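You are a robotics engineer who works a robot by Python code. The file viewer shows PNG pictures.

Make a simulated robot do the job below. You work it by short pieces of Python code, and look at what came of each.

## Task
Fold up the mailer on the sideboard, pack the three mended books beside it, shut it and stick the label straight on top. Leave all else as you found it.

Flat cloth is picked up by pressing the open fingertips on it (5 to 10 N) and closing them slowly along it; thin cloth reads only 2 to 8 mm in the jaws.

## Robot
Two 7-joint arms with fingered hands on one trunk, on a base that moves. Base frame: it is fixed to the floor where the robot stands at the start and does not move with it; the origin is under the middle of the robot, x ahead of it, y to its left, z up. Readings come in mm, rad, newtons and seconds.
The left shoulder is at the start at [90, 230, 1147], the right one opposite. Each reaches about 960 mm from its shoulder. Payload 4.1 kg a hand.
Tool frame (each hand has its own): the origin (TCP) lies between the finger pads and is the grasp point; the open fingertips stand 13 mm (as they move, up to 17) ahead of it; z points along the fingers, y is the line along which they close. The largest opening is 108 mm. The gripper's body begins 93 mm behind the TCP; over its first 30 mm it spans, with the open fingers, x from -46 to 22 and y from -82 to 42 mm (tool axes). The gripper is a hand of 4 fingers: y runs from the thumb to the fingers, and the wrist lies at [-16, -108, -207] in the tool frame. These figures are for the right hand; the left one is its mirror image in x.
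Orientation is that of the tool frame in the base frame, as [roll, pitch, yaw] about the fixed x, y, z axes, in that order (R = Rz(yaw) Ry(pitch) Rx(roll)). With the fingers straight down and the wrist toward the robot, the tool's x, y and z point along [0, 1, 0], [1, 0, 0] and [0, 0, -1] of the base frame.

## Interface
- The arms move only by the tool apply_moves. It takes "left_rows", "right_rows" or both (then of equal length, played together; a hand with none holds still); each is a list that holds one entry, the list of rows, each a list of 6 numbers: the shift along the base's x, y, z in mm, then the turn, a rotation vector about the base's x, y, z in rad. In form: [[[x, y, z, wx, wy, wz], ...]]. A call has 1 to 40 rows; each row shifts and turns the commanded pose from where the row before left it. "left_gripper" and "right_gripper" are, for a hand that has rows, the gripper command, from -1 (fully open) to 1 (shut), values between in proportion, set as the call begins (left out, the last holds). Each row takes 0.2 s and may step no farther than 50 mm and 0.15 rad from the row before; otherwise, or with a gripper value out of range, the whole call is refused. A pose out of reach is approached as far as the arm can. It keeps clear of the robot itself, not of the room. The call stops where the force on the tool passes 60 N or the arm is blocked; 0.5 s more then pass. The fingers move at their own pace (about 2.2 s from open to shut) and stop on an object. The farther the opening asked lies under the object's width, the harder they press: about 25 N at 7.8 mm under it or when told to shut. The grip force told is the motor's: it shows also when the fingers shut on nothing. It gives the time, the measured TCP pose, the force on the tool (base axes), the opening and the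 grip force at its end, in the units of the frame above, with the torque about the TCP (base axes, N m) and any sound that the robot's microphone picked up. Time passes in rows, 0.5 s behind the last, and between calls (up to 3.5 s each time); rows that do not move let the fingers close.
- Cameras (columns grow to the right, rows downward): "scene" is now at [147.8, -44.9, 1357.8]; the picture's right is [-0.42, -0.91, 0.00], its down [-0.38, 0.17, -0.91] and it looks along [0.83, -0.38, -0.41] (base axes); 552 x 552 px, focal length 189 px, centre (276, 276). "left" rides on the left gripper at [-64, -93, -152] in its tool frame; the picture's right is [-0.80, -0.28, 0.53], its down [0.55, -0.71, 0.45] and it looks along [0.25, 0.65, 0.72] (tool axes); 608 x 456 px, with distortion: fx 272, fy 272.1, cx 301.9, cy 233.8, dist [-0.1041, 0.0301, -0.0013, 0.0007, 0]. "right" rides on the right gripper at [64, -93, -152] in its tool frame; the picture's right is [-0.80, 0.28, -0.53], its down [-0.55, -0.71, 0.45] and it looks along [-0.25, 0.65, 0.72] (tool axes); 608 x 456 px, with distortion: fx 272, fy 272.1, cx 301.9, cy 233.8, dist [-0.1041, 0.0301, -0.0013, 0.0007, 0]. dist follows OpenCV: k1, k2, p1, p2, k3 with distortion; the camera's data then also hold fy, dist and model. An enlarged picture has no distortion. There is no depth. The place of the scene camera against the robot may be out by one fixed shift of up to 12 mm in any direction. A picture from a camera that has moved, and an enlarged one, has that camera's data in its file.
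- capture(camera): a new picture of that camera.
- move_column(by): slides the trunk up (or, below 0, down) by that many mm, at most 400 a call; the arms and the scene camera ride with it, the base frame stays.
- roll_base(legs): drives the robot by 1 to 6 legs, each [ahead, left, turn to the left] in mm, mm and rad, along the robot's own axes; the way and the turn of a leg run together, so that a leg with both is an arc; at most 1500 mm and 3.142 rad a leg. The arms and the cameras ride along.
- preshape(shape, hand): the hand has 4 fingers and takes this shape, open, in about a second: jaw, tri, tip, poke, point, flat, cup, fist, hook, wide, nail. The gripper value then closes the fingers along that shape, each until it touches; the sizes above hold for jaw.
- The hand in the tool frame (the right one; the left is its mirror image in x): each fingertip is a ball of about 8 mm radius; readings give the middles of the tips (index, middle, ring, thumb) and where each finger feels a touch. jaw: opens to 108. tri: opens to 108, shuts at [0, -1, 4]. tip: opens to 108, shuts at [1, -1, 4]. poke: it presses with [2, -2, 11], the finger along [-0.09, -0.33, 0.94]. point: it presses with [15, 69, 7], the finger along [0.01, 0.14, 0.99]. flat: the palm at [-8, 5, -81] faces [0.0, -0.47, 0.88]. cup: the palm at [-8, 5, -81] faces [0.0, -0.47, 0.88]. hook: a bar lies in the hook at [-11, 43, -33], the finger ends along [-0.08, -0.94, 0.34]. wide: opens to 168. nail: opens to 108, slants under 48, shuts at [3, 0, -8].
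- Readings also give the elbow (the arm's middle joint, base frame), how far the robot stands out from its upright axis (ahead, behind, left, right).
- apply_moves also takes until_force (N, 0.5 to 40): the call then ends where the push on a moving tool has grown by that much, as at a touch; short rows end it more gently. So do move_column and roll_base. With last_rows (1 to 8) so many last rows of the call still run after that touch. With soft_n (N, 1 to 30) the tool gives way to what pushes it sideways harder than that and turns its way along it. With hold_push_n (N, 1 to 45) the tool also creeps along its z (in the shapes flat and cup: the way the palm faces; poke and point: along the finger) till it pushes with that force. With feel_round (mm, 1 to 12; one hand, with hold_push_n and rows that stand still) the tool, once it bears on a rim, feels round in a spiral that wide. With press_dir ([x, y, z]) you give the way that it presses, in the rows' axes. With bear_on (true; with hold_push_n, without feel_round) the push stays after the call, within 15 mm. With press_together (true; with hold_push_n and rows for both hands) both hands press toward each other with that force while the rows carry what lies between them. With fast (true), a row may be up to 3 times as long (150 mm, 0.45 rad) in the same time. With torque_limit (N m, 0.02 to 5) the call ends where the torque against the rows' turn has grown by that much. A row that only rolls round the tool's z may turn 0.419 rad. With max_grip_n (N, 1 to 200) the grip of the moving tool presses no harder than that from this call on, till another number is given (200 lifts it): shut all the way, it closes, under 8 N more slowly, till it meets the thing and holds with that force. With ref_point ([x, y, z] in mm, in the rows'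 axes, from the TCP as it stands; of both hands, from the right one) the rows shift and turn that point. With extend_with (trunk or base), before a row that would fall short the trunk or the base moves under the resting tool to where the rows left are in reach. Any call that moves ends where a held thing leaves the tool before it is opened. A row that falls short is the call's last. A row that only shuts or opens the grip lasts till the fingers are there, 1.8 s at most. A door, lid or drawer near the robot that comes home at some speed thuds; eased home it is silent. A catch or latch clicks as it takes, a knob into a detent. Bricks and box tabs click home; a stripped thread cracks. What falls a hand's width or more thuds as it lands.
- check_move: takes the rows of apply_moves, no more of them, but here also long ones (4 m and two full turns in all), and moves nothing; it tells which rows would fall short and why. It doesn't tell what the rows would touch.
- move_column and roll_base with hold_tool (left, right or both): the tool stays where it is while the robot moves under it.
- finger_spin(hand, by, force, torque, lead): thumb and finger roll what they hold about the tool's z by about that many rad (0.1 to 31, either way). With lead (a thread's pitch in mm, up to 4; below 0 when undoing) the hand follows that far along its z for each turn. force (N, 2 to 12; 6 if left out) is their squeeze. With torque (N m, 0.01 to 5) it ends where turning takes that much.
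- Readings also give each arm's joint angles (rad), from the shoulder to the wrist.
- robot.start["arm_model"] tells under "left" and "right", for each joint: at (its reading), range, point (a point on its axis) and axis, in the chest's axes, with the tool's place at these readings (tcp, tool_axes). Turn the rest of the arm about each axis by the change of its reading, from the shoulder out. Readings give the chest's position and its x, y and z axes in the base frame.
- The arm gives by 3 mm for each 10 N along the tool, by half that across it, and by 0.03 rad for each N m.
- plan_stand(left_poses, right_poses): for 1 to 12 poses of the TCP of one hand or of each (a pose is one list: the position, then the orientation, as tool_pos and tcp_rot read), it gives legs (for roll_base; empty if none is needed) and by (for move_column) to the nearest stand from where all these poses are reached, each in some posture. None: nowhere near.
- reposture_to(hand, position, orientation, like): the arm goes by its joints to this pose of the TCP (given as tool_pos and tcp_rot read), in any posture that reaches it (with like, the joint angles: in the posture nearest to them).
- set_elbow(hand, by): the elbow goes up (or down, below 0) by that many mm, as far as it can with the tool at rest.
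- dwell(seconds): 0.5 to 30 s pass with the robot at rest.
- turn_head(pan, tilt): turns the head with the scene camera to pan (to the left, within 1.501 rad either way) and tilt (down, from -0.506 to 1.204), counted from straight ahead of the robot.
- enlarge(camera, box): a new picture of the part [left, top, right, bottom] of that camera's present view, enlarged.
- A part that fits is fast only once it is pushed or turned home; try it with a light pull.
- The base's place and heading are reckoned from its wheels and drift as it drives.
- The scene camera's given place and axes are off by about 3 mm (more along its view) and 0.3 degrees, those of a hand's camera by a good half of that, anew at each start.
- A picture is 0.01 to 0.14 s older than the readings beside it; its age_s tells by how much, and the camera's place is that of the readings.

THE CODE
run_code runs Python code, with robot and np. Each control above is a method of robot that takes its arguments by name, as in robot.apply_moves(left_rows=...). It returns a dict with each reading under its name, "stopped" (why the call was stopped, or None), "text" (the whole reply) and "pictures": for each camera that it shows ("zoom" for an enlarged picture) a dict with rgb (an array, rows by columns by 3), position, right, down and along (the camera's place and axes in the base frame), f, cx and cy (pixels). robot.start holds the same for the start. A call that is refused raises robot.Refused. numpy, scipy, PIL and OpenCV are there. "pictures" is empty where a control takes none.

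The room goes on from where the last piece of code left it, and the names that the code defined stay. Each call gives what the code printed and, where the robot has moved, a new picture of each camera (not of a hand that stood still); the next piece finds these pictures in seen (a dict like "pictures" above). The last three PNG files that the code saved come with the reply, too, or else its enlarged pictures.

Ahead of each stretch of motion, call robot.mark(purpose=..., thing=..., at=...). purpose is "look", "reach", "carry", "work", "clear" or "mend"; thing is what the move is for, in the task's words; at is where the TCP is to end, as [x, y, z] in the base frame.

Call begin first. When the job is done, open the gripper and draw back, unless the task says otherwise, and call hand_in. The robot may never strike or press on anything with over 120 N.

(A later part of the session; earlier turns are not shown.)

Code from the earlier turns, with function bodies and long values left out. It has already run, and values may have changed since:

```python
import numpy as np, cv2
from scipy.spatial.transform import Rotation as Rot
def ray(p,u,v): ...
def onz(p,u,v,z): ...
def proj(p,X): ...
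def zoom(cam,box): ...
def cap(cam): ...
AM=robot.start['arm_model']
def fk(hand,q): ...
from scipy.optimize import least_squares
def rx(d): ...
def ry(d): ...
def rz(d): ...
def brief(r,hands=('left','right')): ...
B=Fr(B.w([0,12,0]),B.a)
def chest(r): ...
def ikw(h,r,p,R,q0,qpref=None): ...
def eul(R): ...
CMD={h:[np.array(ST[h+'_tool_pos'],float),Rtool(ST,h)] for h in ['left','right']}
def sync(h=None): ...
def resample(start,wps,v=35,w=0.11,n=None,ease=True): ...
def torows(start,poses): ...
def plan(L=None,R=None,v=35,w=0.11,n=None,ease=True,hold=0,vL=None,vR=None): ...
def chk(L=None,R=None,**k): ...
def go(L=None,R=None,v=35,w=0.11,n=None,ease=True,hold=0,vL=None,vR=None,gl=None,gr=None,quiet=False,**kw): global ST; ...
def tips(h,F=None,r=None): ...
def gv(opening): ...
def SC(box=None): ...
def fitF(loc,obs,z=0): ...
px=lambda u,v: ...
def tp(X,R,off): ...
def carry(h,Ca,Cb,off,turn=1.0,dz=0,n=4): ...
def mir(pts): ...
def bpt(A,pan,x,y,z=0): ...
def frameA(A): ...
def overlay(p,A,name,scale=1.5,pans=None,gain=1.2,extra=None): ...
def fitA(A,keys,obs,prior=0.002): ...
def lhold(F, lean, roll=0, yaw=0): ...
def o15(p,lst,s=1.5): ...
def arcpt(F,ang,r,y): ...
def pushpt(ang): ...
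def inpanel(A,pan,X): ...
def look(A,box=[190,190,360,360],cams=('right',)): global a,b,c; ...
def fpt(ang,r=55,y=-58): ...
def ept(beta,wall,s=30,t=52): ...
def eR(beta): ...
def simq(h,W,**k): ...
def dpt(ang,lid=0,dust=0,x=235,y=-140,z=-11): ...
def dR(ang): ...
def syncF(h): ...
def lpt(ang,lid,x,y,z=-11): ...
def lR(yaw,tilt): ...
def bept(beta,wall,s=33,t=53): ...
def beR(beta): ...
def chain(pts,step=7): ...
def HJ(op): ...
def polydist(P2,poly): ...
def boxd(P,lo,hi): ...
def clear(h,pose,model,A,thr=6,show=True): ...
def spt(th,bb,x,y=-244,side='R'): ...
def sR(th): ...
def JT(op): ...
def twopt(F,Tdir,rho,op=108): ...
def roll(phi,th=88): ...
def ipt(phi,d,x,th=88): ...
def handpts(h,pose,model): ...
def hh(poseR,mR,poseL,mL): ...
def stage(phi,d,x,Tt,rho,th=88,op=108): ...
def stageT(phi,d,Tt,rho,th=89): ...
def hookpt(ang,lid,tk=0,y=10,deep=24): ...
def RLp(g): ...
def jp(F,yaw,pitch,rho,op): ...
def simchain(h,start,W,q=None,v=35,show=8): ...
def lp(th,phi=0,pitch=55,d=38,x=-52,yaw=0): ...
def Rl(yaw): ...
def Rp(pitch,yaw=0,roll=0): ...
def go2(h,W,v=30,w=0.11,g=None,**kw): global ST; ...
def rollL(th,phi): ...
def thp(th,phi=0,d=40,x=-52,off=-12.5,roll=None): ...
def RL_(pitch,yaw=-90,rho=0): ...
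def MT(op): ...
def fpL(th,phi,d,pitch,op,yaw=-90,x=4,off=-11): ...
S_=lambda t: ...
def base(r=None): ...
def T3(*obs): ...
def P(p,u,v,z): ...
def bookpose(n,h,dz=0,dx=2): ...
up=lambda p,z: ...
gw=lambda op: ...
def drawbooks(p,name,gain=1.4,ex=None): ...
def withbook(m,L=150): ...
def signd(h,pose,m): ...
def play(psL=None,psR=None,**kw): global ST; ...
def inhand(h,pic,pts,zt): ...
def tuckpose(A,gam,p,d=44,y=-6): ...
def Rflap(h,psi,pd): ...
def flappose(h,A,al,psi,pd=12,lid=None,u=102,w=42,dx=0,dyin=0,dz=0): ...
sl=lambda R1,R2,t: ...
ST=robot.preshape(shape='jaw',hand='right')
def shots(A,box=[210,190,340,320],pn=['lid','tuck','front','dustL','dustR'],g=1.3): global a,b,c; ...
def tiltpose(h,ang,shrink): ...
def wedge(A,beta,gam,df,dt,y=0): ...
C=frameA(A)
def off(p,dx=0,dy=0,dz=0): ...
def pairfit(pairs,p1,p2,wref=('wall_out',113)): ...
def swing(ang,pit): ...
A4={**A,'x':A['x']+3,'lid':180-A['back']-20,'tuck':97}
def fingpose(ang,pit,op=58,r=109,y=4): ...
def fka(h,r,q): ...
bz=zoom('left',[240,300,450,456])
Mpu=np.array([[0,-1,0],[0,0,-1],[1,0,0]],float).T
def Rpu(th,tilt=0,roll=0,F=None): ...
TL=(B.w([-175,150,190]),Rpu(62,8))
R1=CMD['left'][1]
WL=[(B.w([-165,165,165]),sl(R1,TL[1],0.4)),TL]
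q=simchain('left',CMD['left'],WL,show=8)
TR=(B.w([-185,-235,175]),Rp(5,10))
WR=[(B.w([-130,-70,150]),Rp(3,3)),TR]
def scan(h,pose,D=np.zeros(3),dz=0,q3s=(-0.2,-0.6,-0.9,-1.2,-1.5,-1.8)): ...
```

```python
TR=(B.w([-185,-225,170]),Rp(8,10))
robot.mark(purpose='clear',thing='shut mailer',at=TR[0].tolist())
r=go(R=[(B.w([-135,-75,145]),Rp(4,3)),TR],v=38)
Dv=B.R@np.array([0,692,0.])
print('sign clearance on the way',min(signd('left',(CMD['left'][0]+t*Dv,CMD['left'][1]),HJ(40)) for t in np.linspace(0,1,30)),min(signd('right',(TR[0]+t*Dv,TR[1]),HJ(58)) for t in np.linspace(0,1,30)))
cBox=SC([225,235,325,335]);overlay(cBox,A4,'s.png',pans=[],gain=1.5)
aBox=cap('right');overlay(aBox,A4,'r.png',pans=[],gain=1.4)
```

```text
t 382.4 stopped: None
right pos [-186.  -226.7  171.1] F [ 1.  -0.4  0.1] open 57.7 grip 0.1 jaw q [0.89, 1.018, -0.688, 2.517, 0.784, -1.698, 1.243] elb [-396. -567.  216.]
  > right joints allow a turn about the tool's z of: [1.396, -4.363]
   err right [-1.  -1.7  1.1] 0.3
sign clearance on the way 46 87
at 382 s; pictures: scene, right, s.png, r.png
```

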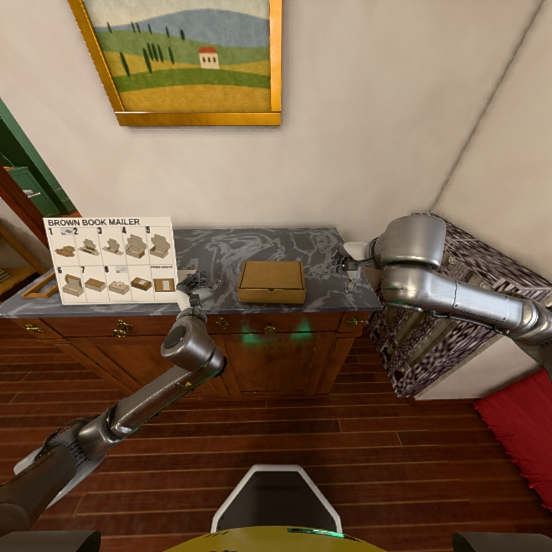

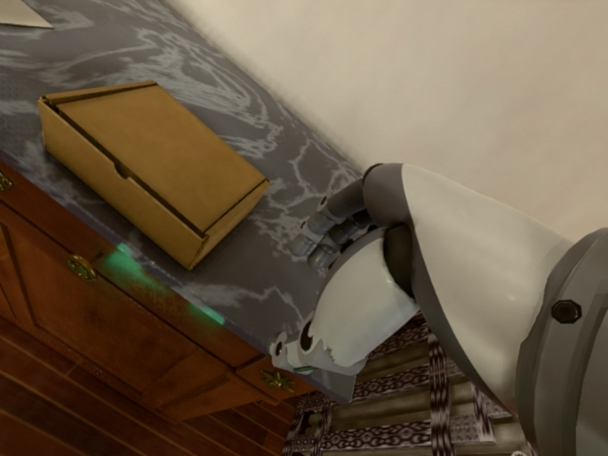

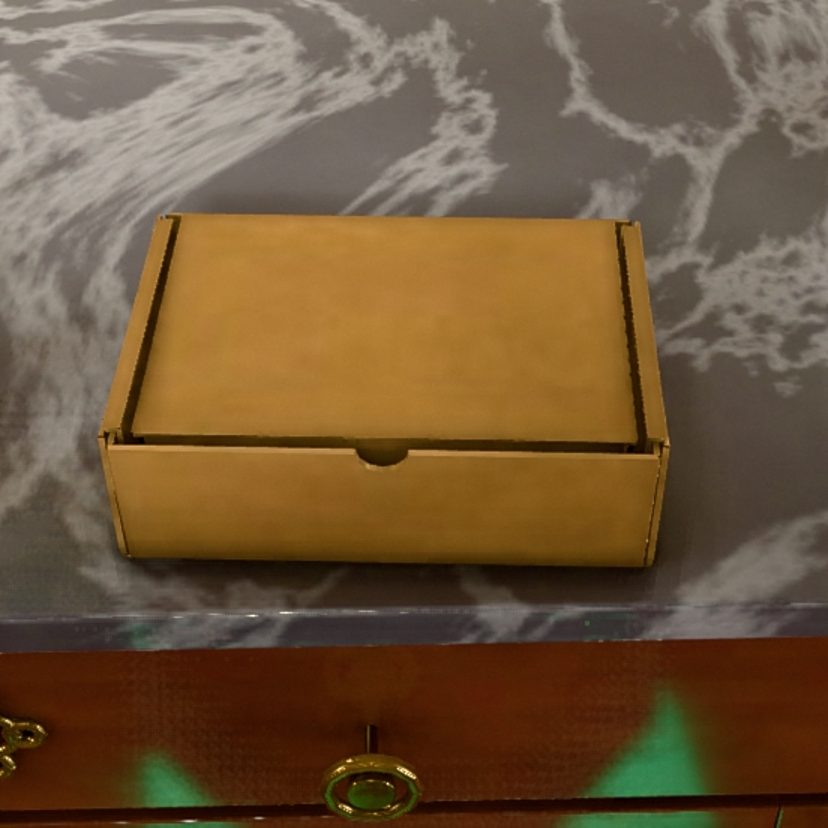

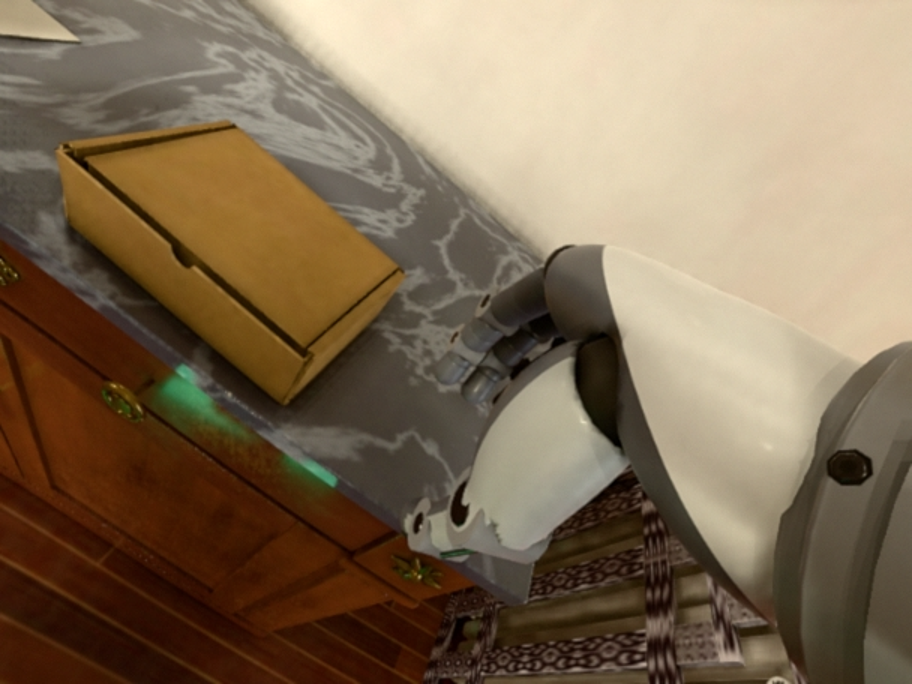

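```python
robot.mark(purpose='reach',thing='label',at=B.w([107,690,72]).tolist())
ST=robot.roll_base(legs=[[11.5,692,0]]);sync();brief(ST);print(base())
c=SC();overlay(c,A4,'s.png',pans=[],gain=1.2)
b=cap('left');overlay(b,A4,'l.png',pans=[],gain=1.3)
```

```text
t 386.4 stopped: None
left pos [-139.4  828.5  140.9] F [-0.5  0.1  0.7] open 38.5 grip 0.0 jaw q [0.281, 0.581, -0.738, 2.293, -0.688, -1.45, 2.597] elb [-527. 1054.   -9.]
right pos [-184.   448.7  172.3] F [ 1.4 -0.3  0.3] open 57.7 grip 0.1 jaw q [0.89, 1.018, -0.688, 2.519, 0.784, -1.696, 1.243] elb [-400.  113.  216.]
(array([-730.7,  632.3]), np.float64(-0.19))
at 386 s; pictures: scene, right, left, s.png, l.png
```

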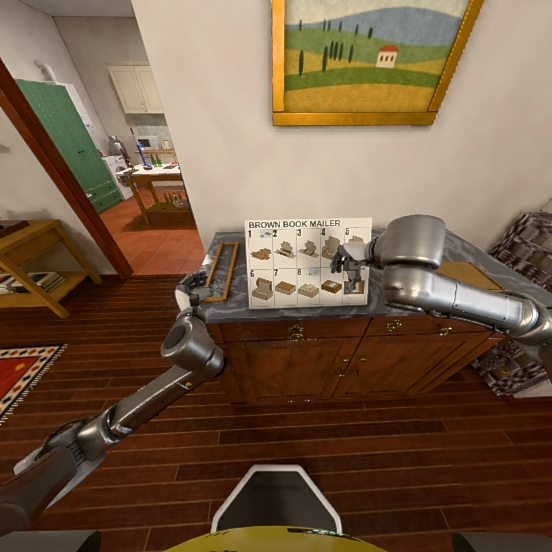

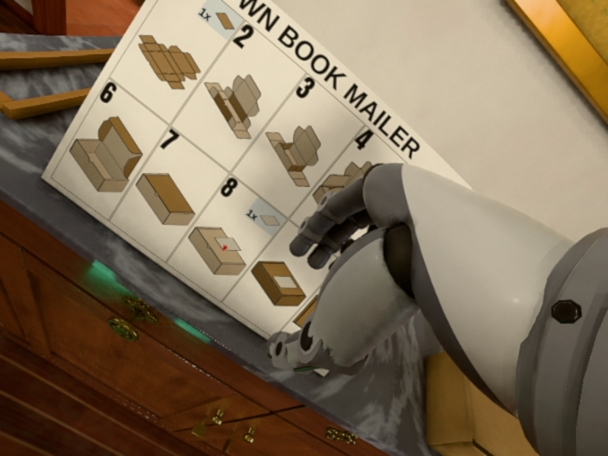

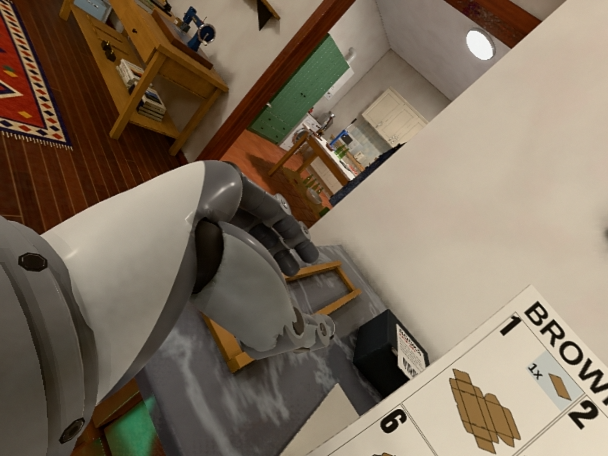

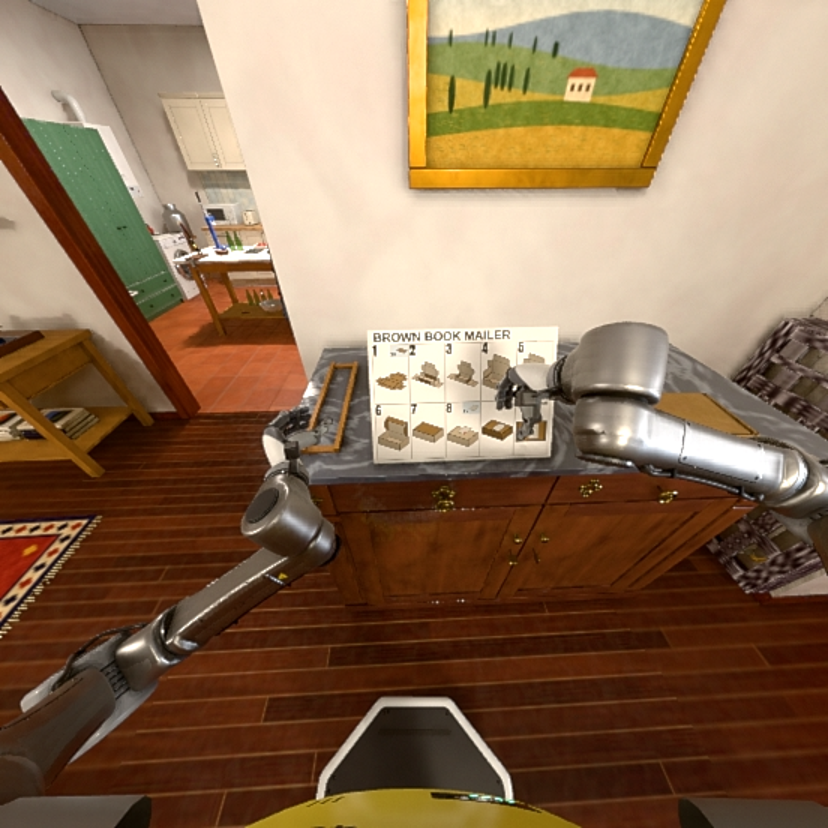

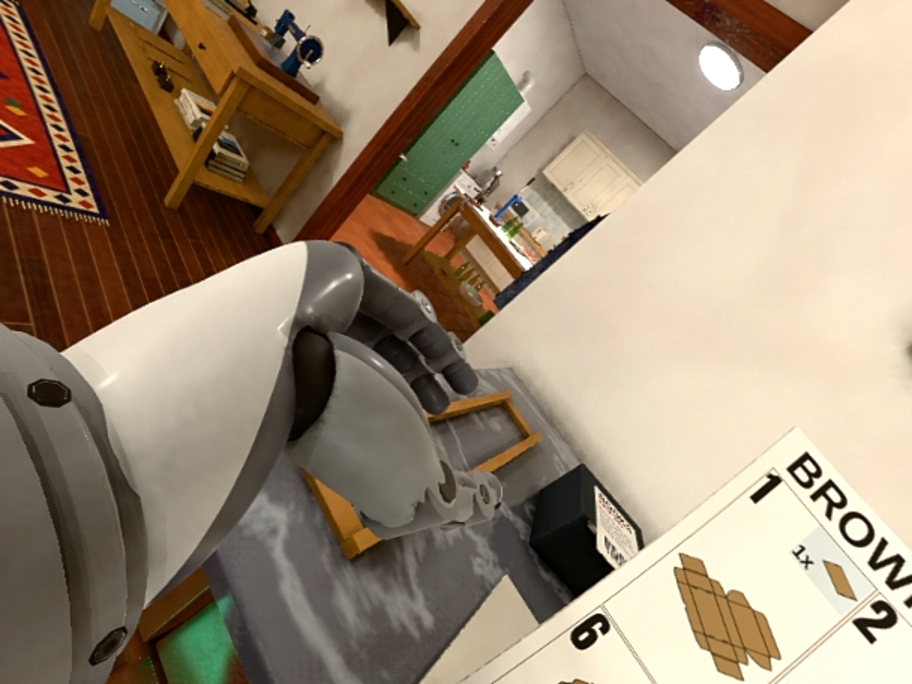

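```python
LZ7=zoom('left',[310,290,450,410]);
lab={'FL':[95.9,695.4,72],'FR':[121.5,624,72],'BR':[231,661,72],'BL':[205.8,732.4,72]}
overlay(LZ7,A4,'l.png',pans=[],gain=1.5,extra=[B.w(v) for v in lab.values()]+[B.w([51,722,-2]),B.w([123,726,-3]),B.w([223,762,-3])])
az=zoom('right',[170,170,330,320]);overlay(az,A4,'r.png',pans=[],gain=1.3)
print('sign top-left model',proj(b,B.w([5.3,715.3,262]))*1.5)
ST=robot.preshape(shape='tip',hand='left');print(ST['left_fingertips'],ST['left_opening'])
```

```text
sign top-left model [[815.4 447.6]]
[[-1.0, 59.1, 4.6], [9.0, -4.2, -48.9], [27.4, -8.7, -54.8], [6.9, -60.0, 1.6]] 102.4
at 387 s; pictures: scene, left, l.png, r.png
```

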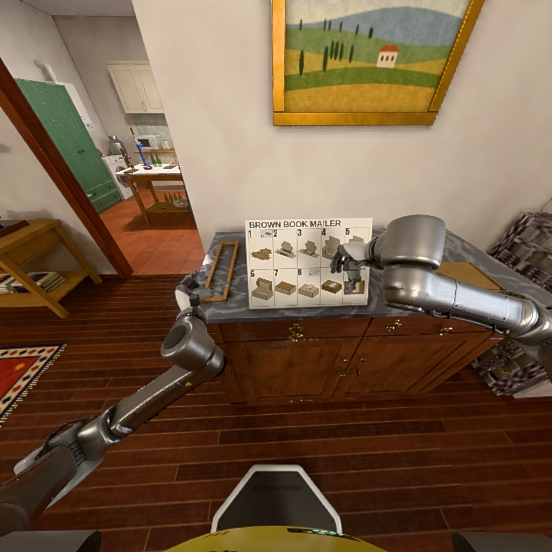

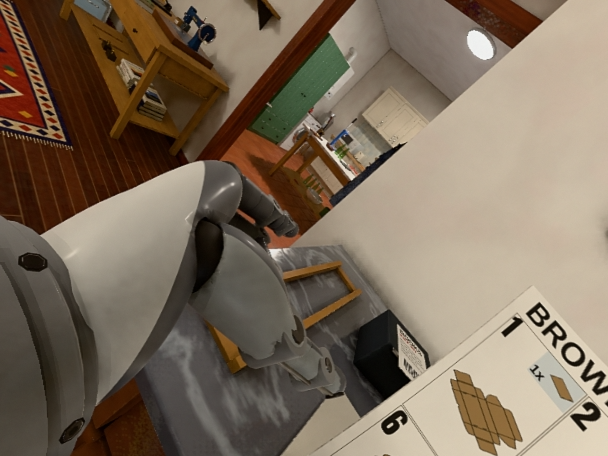

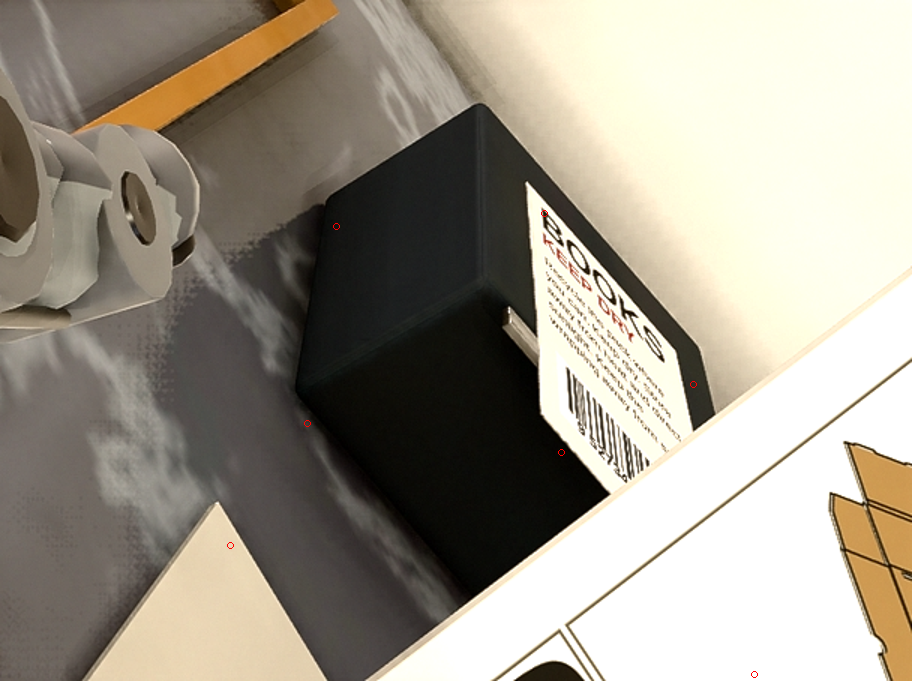

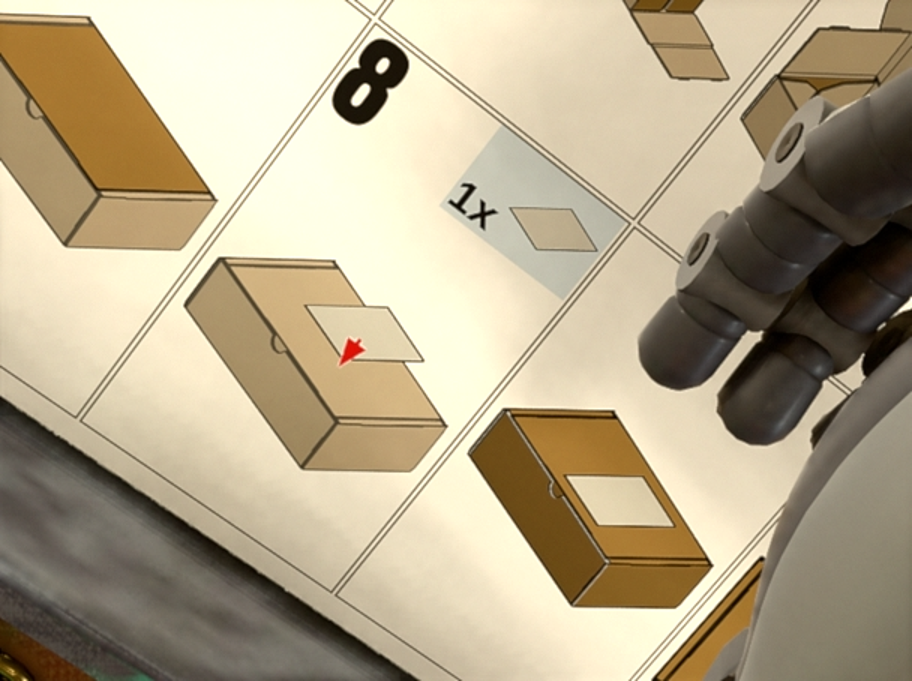

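```python
known=[(LZ7,527,182,lab['BL']),(LZ7,540,413,lab['FL']),(LZ7,677,350,lab['BR']),(LZ7,217,503,[51,722,-2]),(b,797,427,[5.3,715.3+5,262])]
cz=SC([235,205,385,320]);overlay(cz,A4,'s.png',pans=[],gain=1.0,extra=[B.w(v) for v in ([-143.5,709.5,-1],[-127.6,286.7,1.3],[5.3,715.3,262],[39,285,255])])
def fitshift(known,prior=0.02):
    def f(x):
        res=[]
        for p,u,v,X in known:
            o,d=ray(p,u/1.5,v/1.5);d=d/np.linalg.norm(d);Q=B.w(np.array(X)+[x[0],x[1],0])-o;res+=list(Q-d*(Q@d))
        return np.r_[res,prior*x]
    s=least_squares(f,[0,0]);print(s.x.round(1),np.linalg.norm(s.fun[:-2].reshape(-1,3),axis=1).round(1));return s.x
sh=fitshift(known)
```

```text
[4.5 9.6] [0.9 0.7 1.2 0.3 0.8]
at 387 s; pictures: s.png
```

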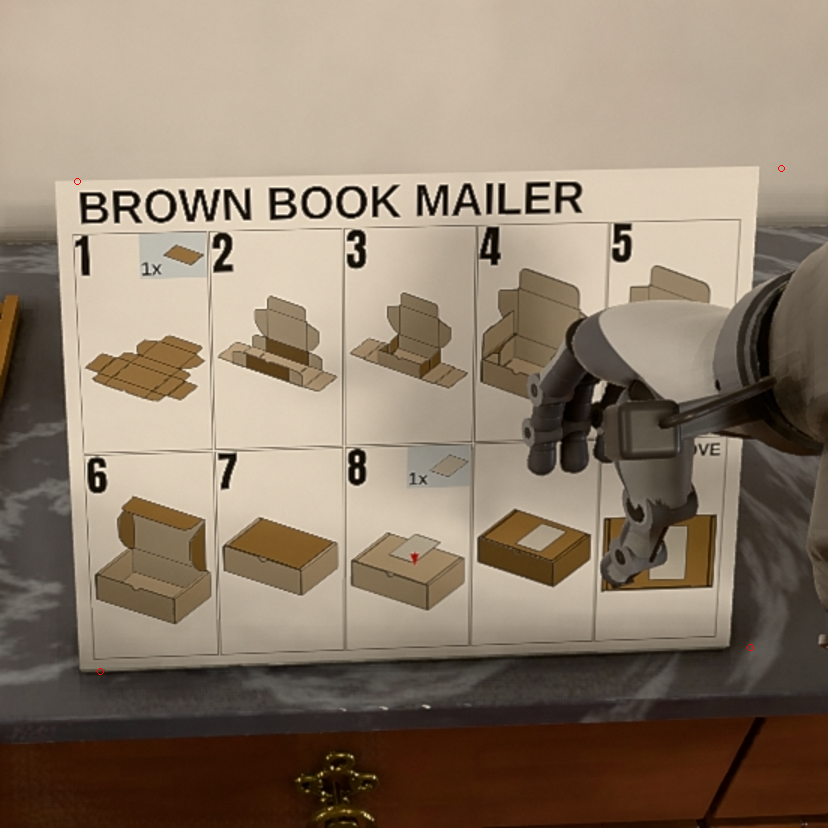

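```python
class F3:
    def __init__(s,o,R): s.o=np.array(o,float);s.R=R
    def w(s,p): return s.o+np.array(p,float)@s.R.T
    def l(s,p): return (np.array(p,float)-s.o)@s.R
Lb=F3(B.w([100.4,705,72]),B.R@rz(19))
SS=B.R@np.array([3,14,0.])
def HT(op):
    y=op/2+8;k=y*0.55
    m=HJ(op)
    m['index']=chain([((1,y,4.6),8),((4,k+21,-16),9),((7,k+24,-40),9.5),((12,32,-85),11)])
    m['middle']=chain([((-9,-4,-49),8),((-9,14,-33),9),((-9,35,-44),9.5),((-8,33,-88),11)])
    m['ring']=chain([((-27,-9,-55),8),((-28,10,-38),9),((-29,31,-47),9.5),((-32,28,-88),11)])
    return m
def armpts(h,q):
    p,R,pts,ax=fka(h,ST,q);s=1 if h=='left' else -1;w=pts[5];a=ax[5]*s;f=ax[4]*np.sign((pts[5]-pts[3])@ax[4])
    S=[[*(w+t*a),42] for t in (-10,15)]+[[*(w+t*a),36] for t in (50,72)]+[[*(w+65*a-t*f),36] for t in (50,100,150,200)]+[[*(w+20*a-t*f),50] for t in (260,330)]
    return np.array(S)
def sheetd(X,r_,shift):
    Q=B.l(X-shift);o=np.array([-143.5,709.5,-1]);e1=np.array([-127.6,286.7,1.3])-o;e2=np.array([5.3,715.3,262])-o
    l1,l2=np.linalg.norm(e1),np.linalg.norm(e2);e1/=l1;e2/=l2
    u=np.clip((Q-o)@e1,0,l1);v=np.clip((Q-o)@e2,0,l2)
    return (np.linalg.norm(Q-(o+u[:,None]*e1+v[:,None]*e2),axis=1)-r_).min()
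def envd(pose,m,q):
    X,r_=handpts('left',pose,m);S=armpts('left',q);Y=np.vstack([X,S[:,:3]]);rr=np.r_[r_,S[:,3]]
    Q=Lb.l(Y);Bq=B.l(Y)
    return dict(sheet=round(sheetd(Y,rr,SS)),strut=round((boxd(Bq,[-20,280,0],[60,665,230])-rr).min()),disp=round((boxd(Q,[35,-97,-80],[143,21,-1])-rr).min()),bar=round((boxd(Q,[24,-89,-4],[35,13,-0.5])-rr).min()),rack=round((boxd(Bq,[-110,805,-5],[330,915,22])-rr).min()),table=round((boxd(Bq,[-180,-400,-900],[480,960,-3])-rr).min()))
Rg=Rpu(62,0)
G=tp(Lb.w([12.5,-14,0]),Rg,[-1,-1,4])
pre=(G[0]-58*Rg[:,2]+[0,0,4],Rg)
R1=CMD['left'][1]
WL=[(B.w([-55,835,135]),sl(R1,Rg,0.4)),(B.w([30,805,105]),sl(R1,Rg,0.85)),pre]
q=np.array(ST['left_joint angles'])
for i,p in enumerate(resample(CMD['left'],WL,30,0.12)+[G]):
    q,e,an,pts=ikw('left',ST,p[0],p[1],q);print(B.l(p[0]).round(),q.round(2).tolist(),round(e,1),envd(p,HT(max(32,100-10*i)),q))
chk(L=WL+[G],v=30,w=0.12)
```

```text
[-132.  829.  140.] [0.3, 0.57, -0.72, 2.29, -0.62, -1.46, 2.6] 0.0 {'sheet': 83, 'strut': 163, 'disp': 272, 'bar': 272, 'rack': 103, 'table': 112}
[-117.  830.  139.] [0.32, 0.56, -0.66, 2.29, -0.47, -1.46, 2.6] 0.0 {'sheet': 78, 'strut': 156, 'disp': 257, 'bar': 257, 'rack': 94, 'table': 109}
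[-102.  831.  138.] [0.35, 0.56, -0.6, 2.29, -0.31, -1.47, 2.61] 0.0 {'sheet': 73, 'strut': 150, 'disp': 242, 'bar': 242, 'rack': 86, 'table': 107}
[-87. 833. 137.] [0.38, 0.55, -0.53, 2.28, -0.16, -1.47, 2.61] 0.0 {'sheet': 71, 'strut': 145, 'disp': 228, 'bar': 228, 'rack': 80, 'table': 104}
[-73. 834. 136.] [0.4, 0.55, -0.47, 2.25, -0.0, -1.47, 2.62] 0.0 {'sheet': 71, 'strut': 143, 'disp': 215, 'bar': 215, 'rack': 77, 'table': 102}
[-58. 835. 135.] [0.43, 0.55, -0.4, 2.22, 0.15, -1.47, 2.62] 0.0 {'sheet': 73, 'strut': 142, 'disp': 202, 'bar': 203, 'rack': 74, 'table': 99}
[-44. 831. 131.] [0.46, 0.54, -0.35, 2.18, 0.29, -1.46, 2.63] 0.0 {'sheet': 74, 'strut': 139, 'disp': 188, 'bar': 188, 'rack': 69, 'table': 94}
[-31. 826. 126.] [0.49, 0.52, -0.3, 2.12, 0.41, -1.46, 2.63] 0.0 {'sheet': 75, 'strut': 136, 'disp': 173, 'bar': 173, 'rack': 64, 'table': 89}
[-17. 822. 122.] [0.52, 0.51, -0.26, 2.06, 0.54, -1.45, 2.62] 0.0 {'sheet': 77, 'strut': 132, 'disp': 158, 'bar': 159, 'rack': 58, 'table': 83}
[ -4. 817. 117.] [0.55, 0.5, -0.22, 1.99, 0.66, -1.45, 2.61] 0.0 {'sheet': 80, 'strut': 129, 'disp': 143, 'bar': 144, 'rack': 53, 'table': 78}
[  9. 812. 112.] [0.58, 0.48, -0.18, 1.91, 0.77, -1.44, 2.6] 0.0 {'sheet': 84, 'strut': 127, 'disp': 129, 'bar': 130, 'rack': 49, 'table': 74}
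[ 22. 808. 108.] [0.61, 0.47, -0.14, 1.81, 0.88, -1.44, 2.58] 0.0 {'sheet': 91, 'strut': 124, 'disp': 115, 'bar': 116, 'rack': 44, 'table': 69}
[ 38. 797. 101.] [0.65, 0.44, -0.12, 1.71, 0.96, -1.43, 2.56] 0.0 {'sheet': 97, 'strut': 115, 'disp': 95, 'bar': 96, 'rack': 37, 'table': 62}
[ 58. 778.  90.] [0.7, 0.4, -0.12, 1.58, 1.01, -1.41, 2.53] 0.0 {'sheet': 103, 'strut': 98, 'disp': 68, 'bar': 69, 'rack': 25, 'table': 50}
[ 77. 759.  80.] [0.76, 0.37, -0.12, 1.45, 1.06, -1.38, 2.49] 0.0 {'sheet': 113, 'strut': 82, 'disp': 42, 'bar': 43, 'rack': 13, 'table': 37}
[ 87. 750.  75.] [0.79, 0.35, -0.11, 1.37, 1.09, -1.37, 2.47] 0.0 {'sheet': 116, 'strut': 76, 'disp': 30, 'bar': 32, 'rack': 8, 'table': 31}
[114. 699.  71.] [0.88, 0.28, -0.16, 1.22, 1.05, -1.29, 2.45] 0.0 {'sheet': 61, 'strut': 46, 'disp': 14, 'bar': 16, 'rack': 12, 'table': 27}
18 rows; every row is in reach
left fingertips at the last pose, as now bent (base frame): [[605.0, 471.0, 1026.0], [561.0, 500.0, 1088.0], [543.0, 492.0, 1093.0], [598.0, 467.0, 1145.0]]
at 387 s; pictures: scene
```

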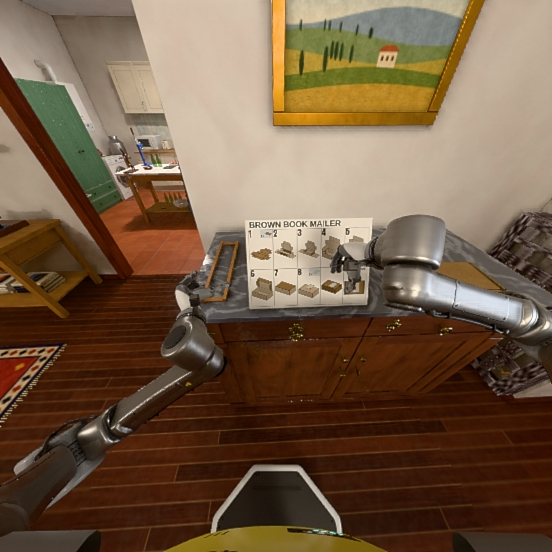

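```python
Rg=Rpu(62,8)
G=tp(Lb.w([12.5,-14,0]),Rg,[-1,-1,4])
dirg=B.R@np.array([np.cos(np.radians(62)),-np.sin(np.radians(62)),0])
pre=(G[0]-52*dirg+[0,0,5],Rg)
WL=[(B.w([-55,835,135]),sl(R1,Rg,0.4)),(B.w([30,805,108]),sl(R1,Rg,0.85)),pre]
q=np.array(ST['left_joint angles']);mins={}
for i,p in enumerate(resample(CMD['left'],WL,30,0.12)+[G]):
    q,e,an,pts=ikw('left',ST,p[0],p[1],q)
    for k,v in envd(p,HT(max(32,100-10*i)),q).items(): mins[k]=min(mins.get(k,999),v)
print(mins)
r=go(L=WL,v=30,w=0.12,gl=gv(32))
print(Lb.l(ST['left_tool_pos']).round(1),tips('left',Lb).round(1).tolist(),ST['left_fingertips'])
labL=[Lb.w(p) for p in ([0,0,0],[0,-76,0],[116,-76,0],[116,0,0],[24,13,-1])]
LP8=cap('left');overlay(LP8,A4,'l.png',pans=[],gain=1.3,extra=labL)
c=SC([170,200,300,330]);overlay(c,A4,'s.png',pans=[],gain=1.2)
```

```text
{'sheet': 43, 'strut': 47, 'disp': 14, 'bar': 16, 'rack': 17, 'table': 34}
t 391.6 stopped: None
left pos [ 90.3 747.6  75.5] F [-0.6  0.4 -0.4] open 31.3 grip 0.0 tip q [0.846, 0.318, -0.096, 1.351, 0.976, -1.51, 2.51] elb [-337.  935.   88.]
  > left joints allow a turn about the tool's z of: [3.142, -0.873]
   err left [ 0.7  2.7 -1.1] 0.3
[ 4.3 43.6  3.5] [[4.9, 42.7, -20.2], [-12.5, 89.8, 14.0], [-31.0, 96.8, 19.1], [3.5, 37.1, 26.6]] [[-0.6, 23.4, 4.1], [9.4, -3.9, -49.3], [26.6, -7.5, -59.7], [1.9, -23.7, 3.1]]
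at 392 s; pictures: scene, left, l.png, s.png
```

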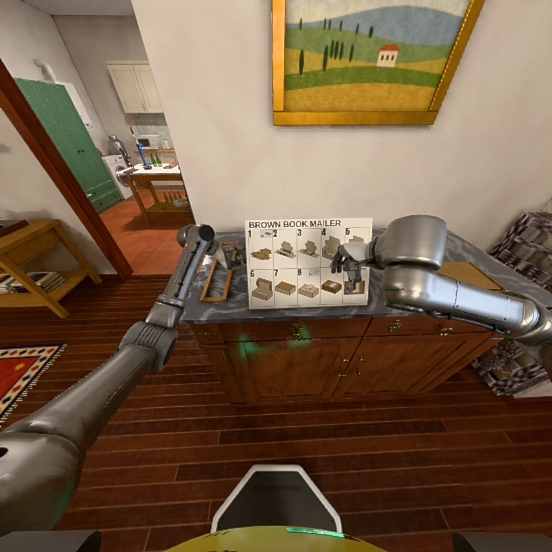

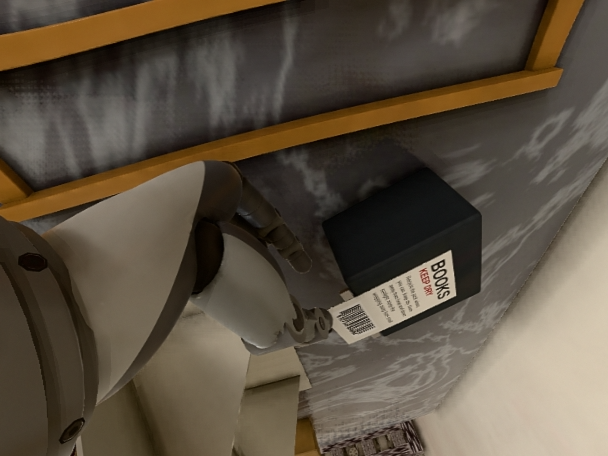

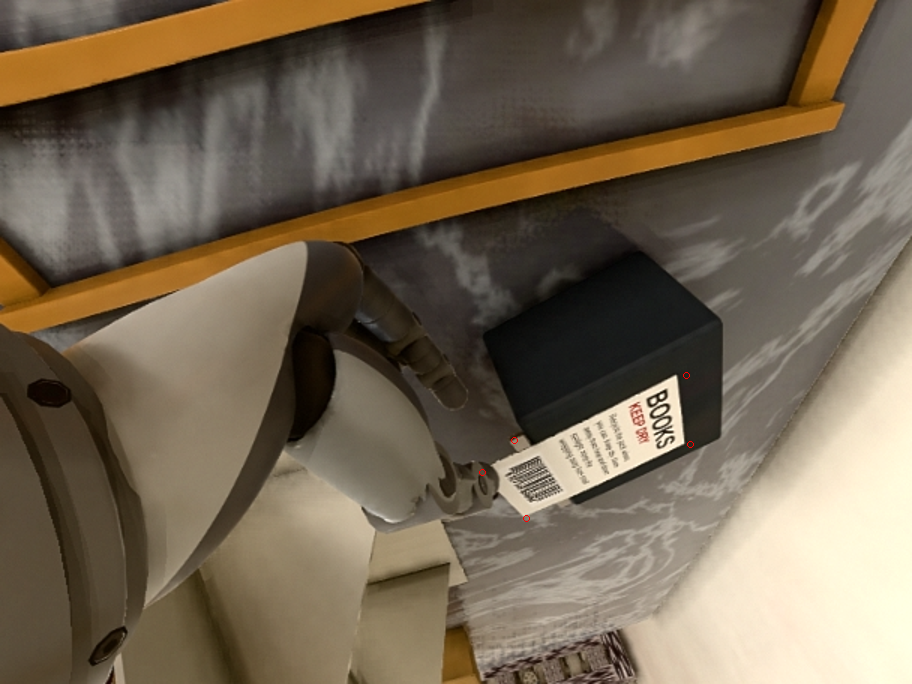

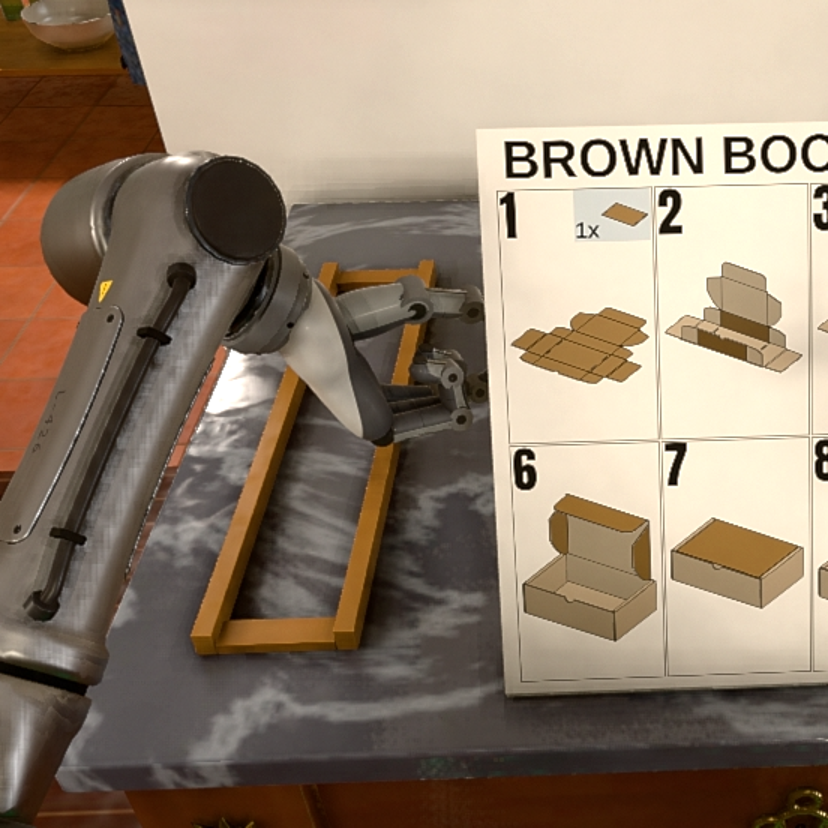

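```python
LZ8=zoom('left',[290,225,490,375]);overlay(LZ8,A4,'l.png',pans=[],gain=1.3,extra=labL)
```

```text
at 392 s; pictures: l.png
```

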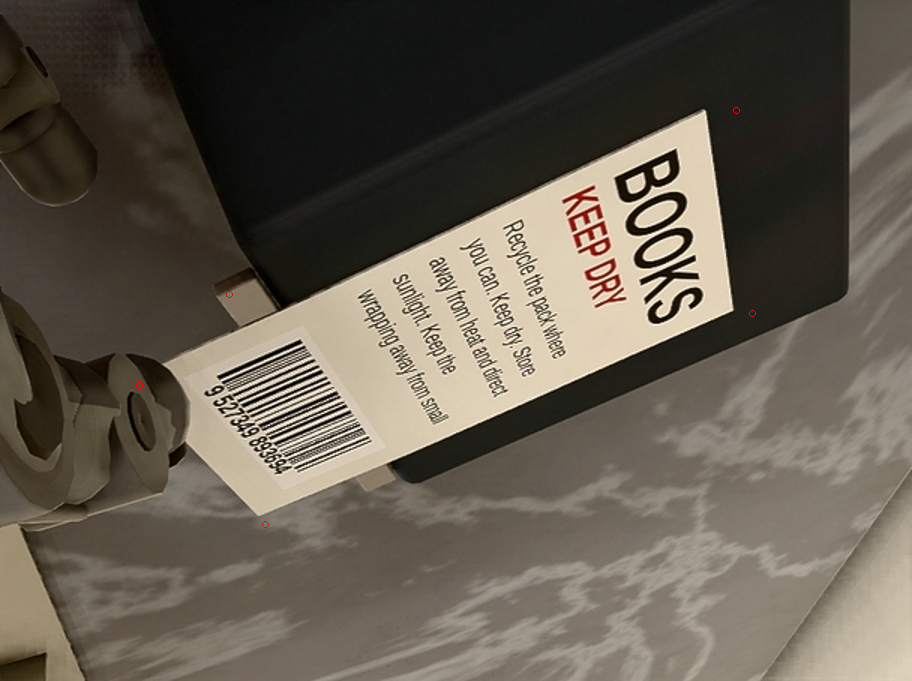

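```python
for nm,ob in (('BL',[(LZ7,527,182),(LZ8,705,109)]),('BR',[(LZ7,677,350),(LZ8,733,310)]),('bar front-left top',[(LZ7,508,309),(LZ8,218,292)])):
    X,e=T3(*ob);print(nm,Lb.l(X).round(1),e)
for z in (-2,0,2):
    print(z,[Lb.l(onz(LZ8,u/1.5,v/1.5,1014+72+z))[:2].round(1).tolist() for u,v in ((705,109),(733,310),(258,515),(170,359),(218,292),(240,326),(279,309))],Lb.l(onz(LZ7,540/1.5,413/1.5,1014+72+z))[:2].round(1))
```

```text
BL [110.9   3.3   0.8] [1.3, 1.3]
BR [112.3 -72.6   1.1] [1.7, 1.7]
bar front-left top [22.9 16.5  1.4] [1.3, 1.3]
-2 [[111.7, 1.3], [113.0, -75.2], [-0.8, -74.5], [7.4, 0.7], [22.4, 13.9], [22.0, 0.9], [29.9, 0.5]] [ 2.9 -2.2]
0 [[110.6, 4.5], [111.9, -70.7], [0.1, -70.0], [8.1, 3.9], [22.8, 16.9], [22.4, 4.1], [30.2, 3.8]] [-1.5  0.5]
2 [[109.6, 7.8], [110.8, -66.2], [0.9, -65.5], [8.8, 7.1], [23.2, 19.9], [22.9, 7.3], [30.5, 7.0]] [-5.9  3.3]
at 392 s; pictures: none, as the robot has not moved
```

```python
G=tp(Lb.w([11,-12.5,-0.5]),Rg,[-0.5,-0.3,3.8])
r=go(L=[(G[0]-22*dirg,Rg),G],v=[16,9])
print(Lb.l(ST['left_tool_pos']).round(1),tips('left',Lb).round(1).tolist())
LZ9=zoom('left',[250,190,490,370]);overlay(LZ9,A4,'l.png',pans=[],gain=1.4)
```

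```text
t 393.3 stopped: None
left pos [112.4 700.   72. ] F [0.3 0.  0.1] open 31.3 grip 0.0 tip q [0.922, 0.253, -0.138, 1.22, 0.935, -1.435, 2.503] elb [-320.  905.  106.]
  > left joints allow a turn about the tool's z of: [2.793, -0.698]
   err left [-0.2  0.1  0.3] 0.4
[ 9.8 -8.7  0. ] [[10.4, -9.5, -23.7], [-6.9, 37.7, 10.5], [-25.4, 44.7, 15.6], [8.9, -15.1, 23.1]]
at 393 s; pictures: scene, left, l.png
```

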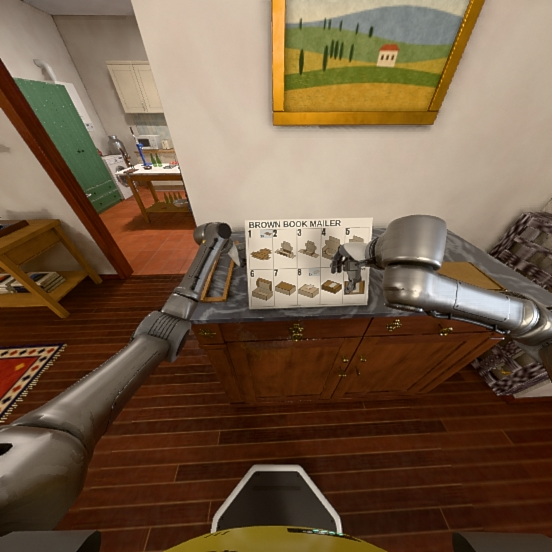

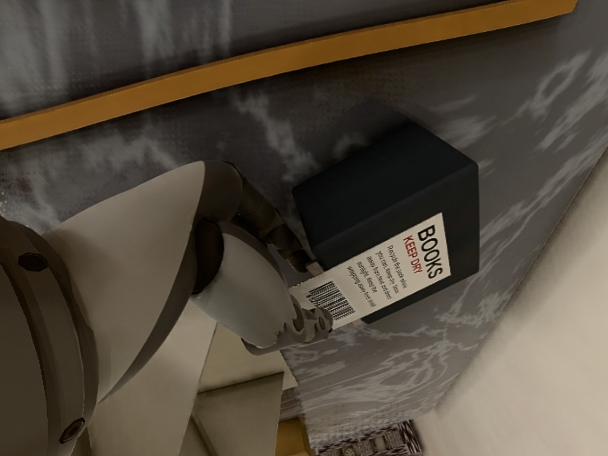

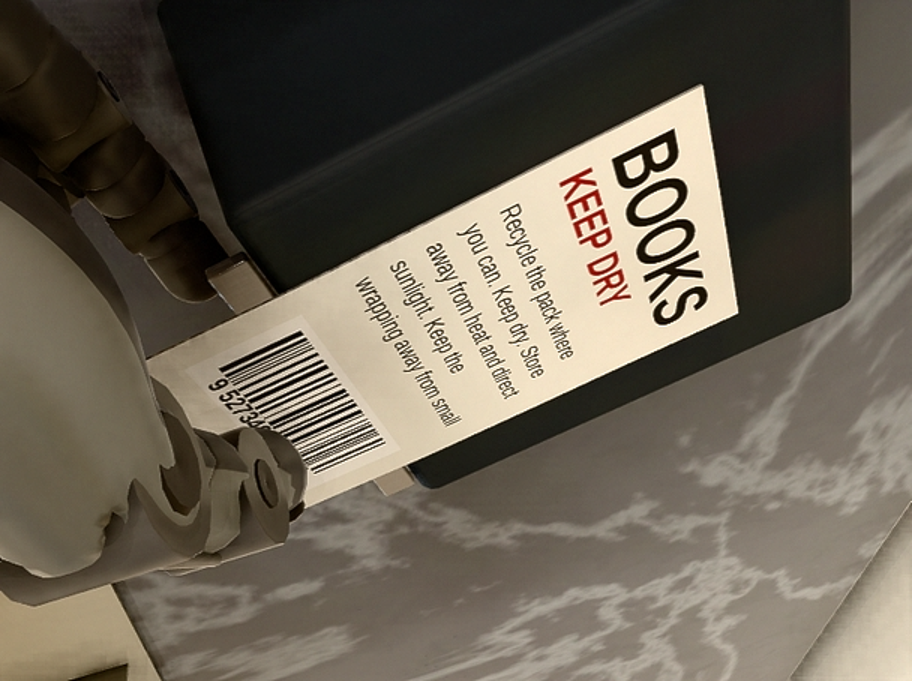

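```python
r=go(L=[CMD['left']],n=1,hold=5,gl=1,max_grip_n=12)
print(Lb.l(ST['left_tool_pos']).round(1),tips('left',Lb).round(1).tolist(),ST['left_fingertips'])
LZ10=zoom('left',[250,190,490,370]);overlay(LZ10,A4,'l.png',pans=[],gain=1.4)
```

```text
t 396.0 stopped: None
left pos [112.3 700.3  71.8] F [-0.2  0.4 -0.6] open 0.2 grip 8.2 tip q [0.922, 0.253, -0.138, 1.222, 0.934, -1.435, 2.503] elb [-317.  905.  107.]
  > left_touch: [[-2.6, -0.8, 4.3], -, -, [-1.6, -2.0, 4.8]]
  > left joints allow a turn about the tool's z of: [2.793, -0.698]
   err left [-0.3  0.4  0.1] 0.3
[ 9.7 -8.4 -0.2] [[12.4, -11.5, -4.4], [-9.2, 49.9, 12.6], [-27.4, 55.4, 15.5], [11.0, -11.7, 7.6]] [[-2.2, 3.7, 4.1], [9.6, -4.4, -61.7], [26.7, -6.1, -70.3], [-0.7, -8.2, 2.4]]
at 396 s; pictures: scene, left, l.png
```

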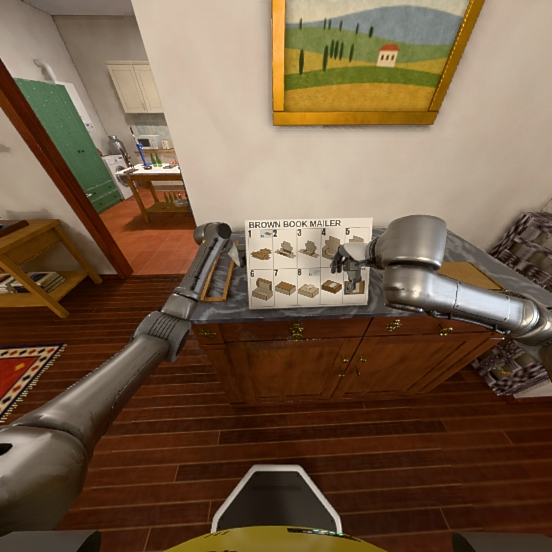

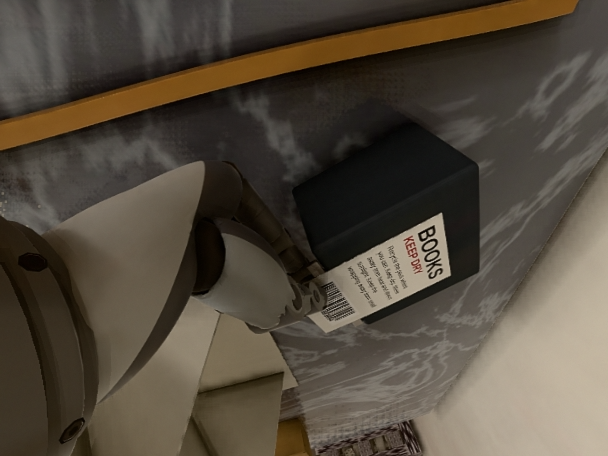

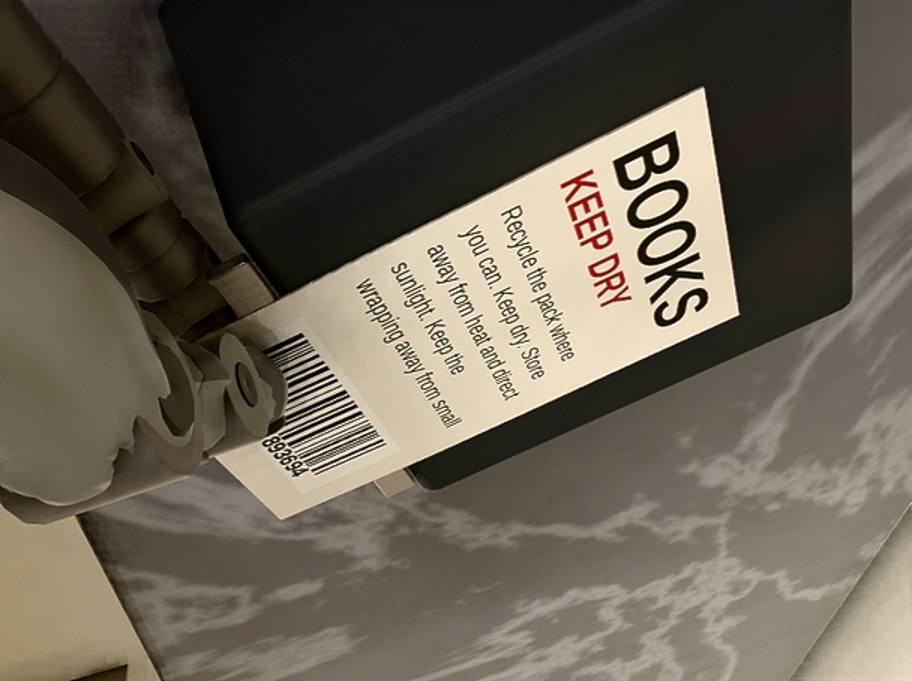

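```python
robot.mark(purpose='work',thing='label',at=(CMD['left'][0]+[0,0,40]).tolist())
r=go(L=[(CMD['left'][0]+Lb.R@[-1,0,12],Rg)],v=2.5,ease=False,until_force=4)
print(Lb.l(ST['left_tool_pos']).round(1),tips('left',Lb).round(1).tolist(),'F',(np.array(ST['left_contact_force'])@Lb.R).round(1),ST.get('left_contact_torque'))
LZ11=zoom('left',[250,190,490,370]);overlay(LZ11,A4,'l.png',pans=[],gain=1.4)
```

```text
t 397.5 stopped: None
left pos [110.1 700.   82.9] F [-4.  -1.5  1.2] open 0.2 grip 11.9 tip q [0.929, 0.271, -0.154, 1.246, 0.951, -1.445, 2.532] elb [-318.  909.  110.]
  > left_touch: [[-3.4, -1.6, 4.2], -, -, [-3.2, -2.7, 3.4]]
  > left joints allow a turn about the tool's z of: [2.967, -0.698]
   err left [-1.6  0.5 -0.8] 0.3
[ 7.6 -7.9 10.9] [[13.9, -10.7, 7.7], [-10.6, 52.2, 21.3], [-29.4, 56.6, 25.0], [9.0, -11.8, 17.9]] F [-4.3 -0.1  1.2] None
at 397 s; pictures: scene, left, l.png
```

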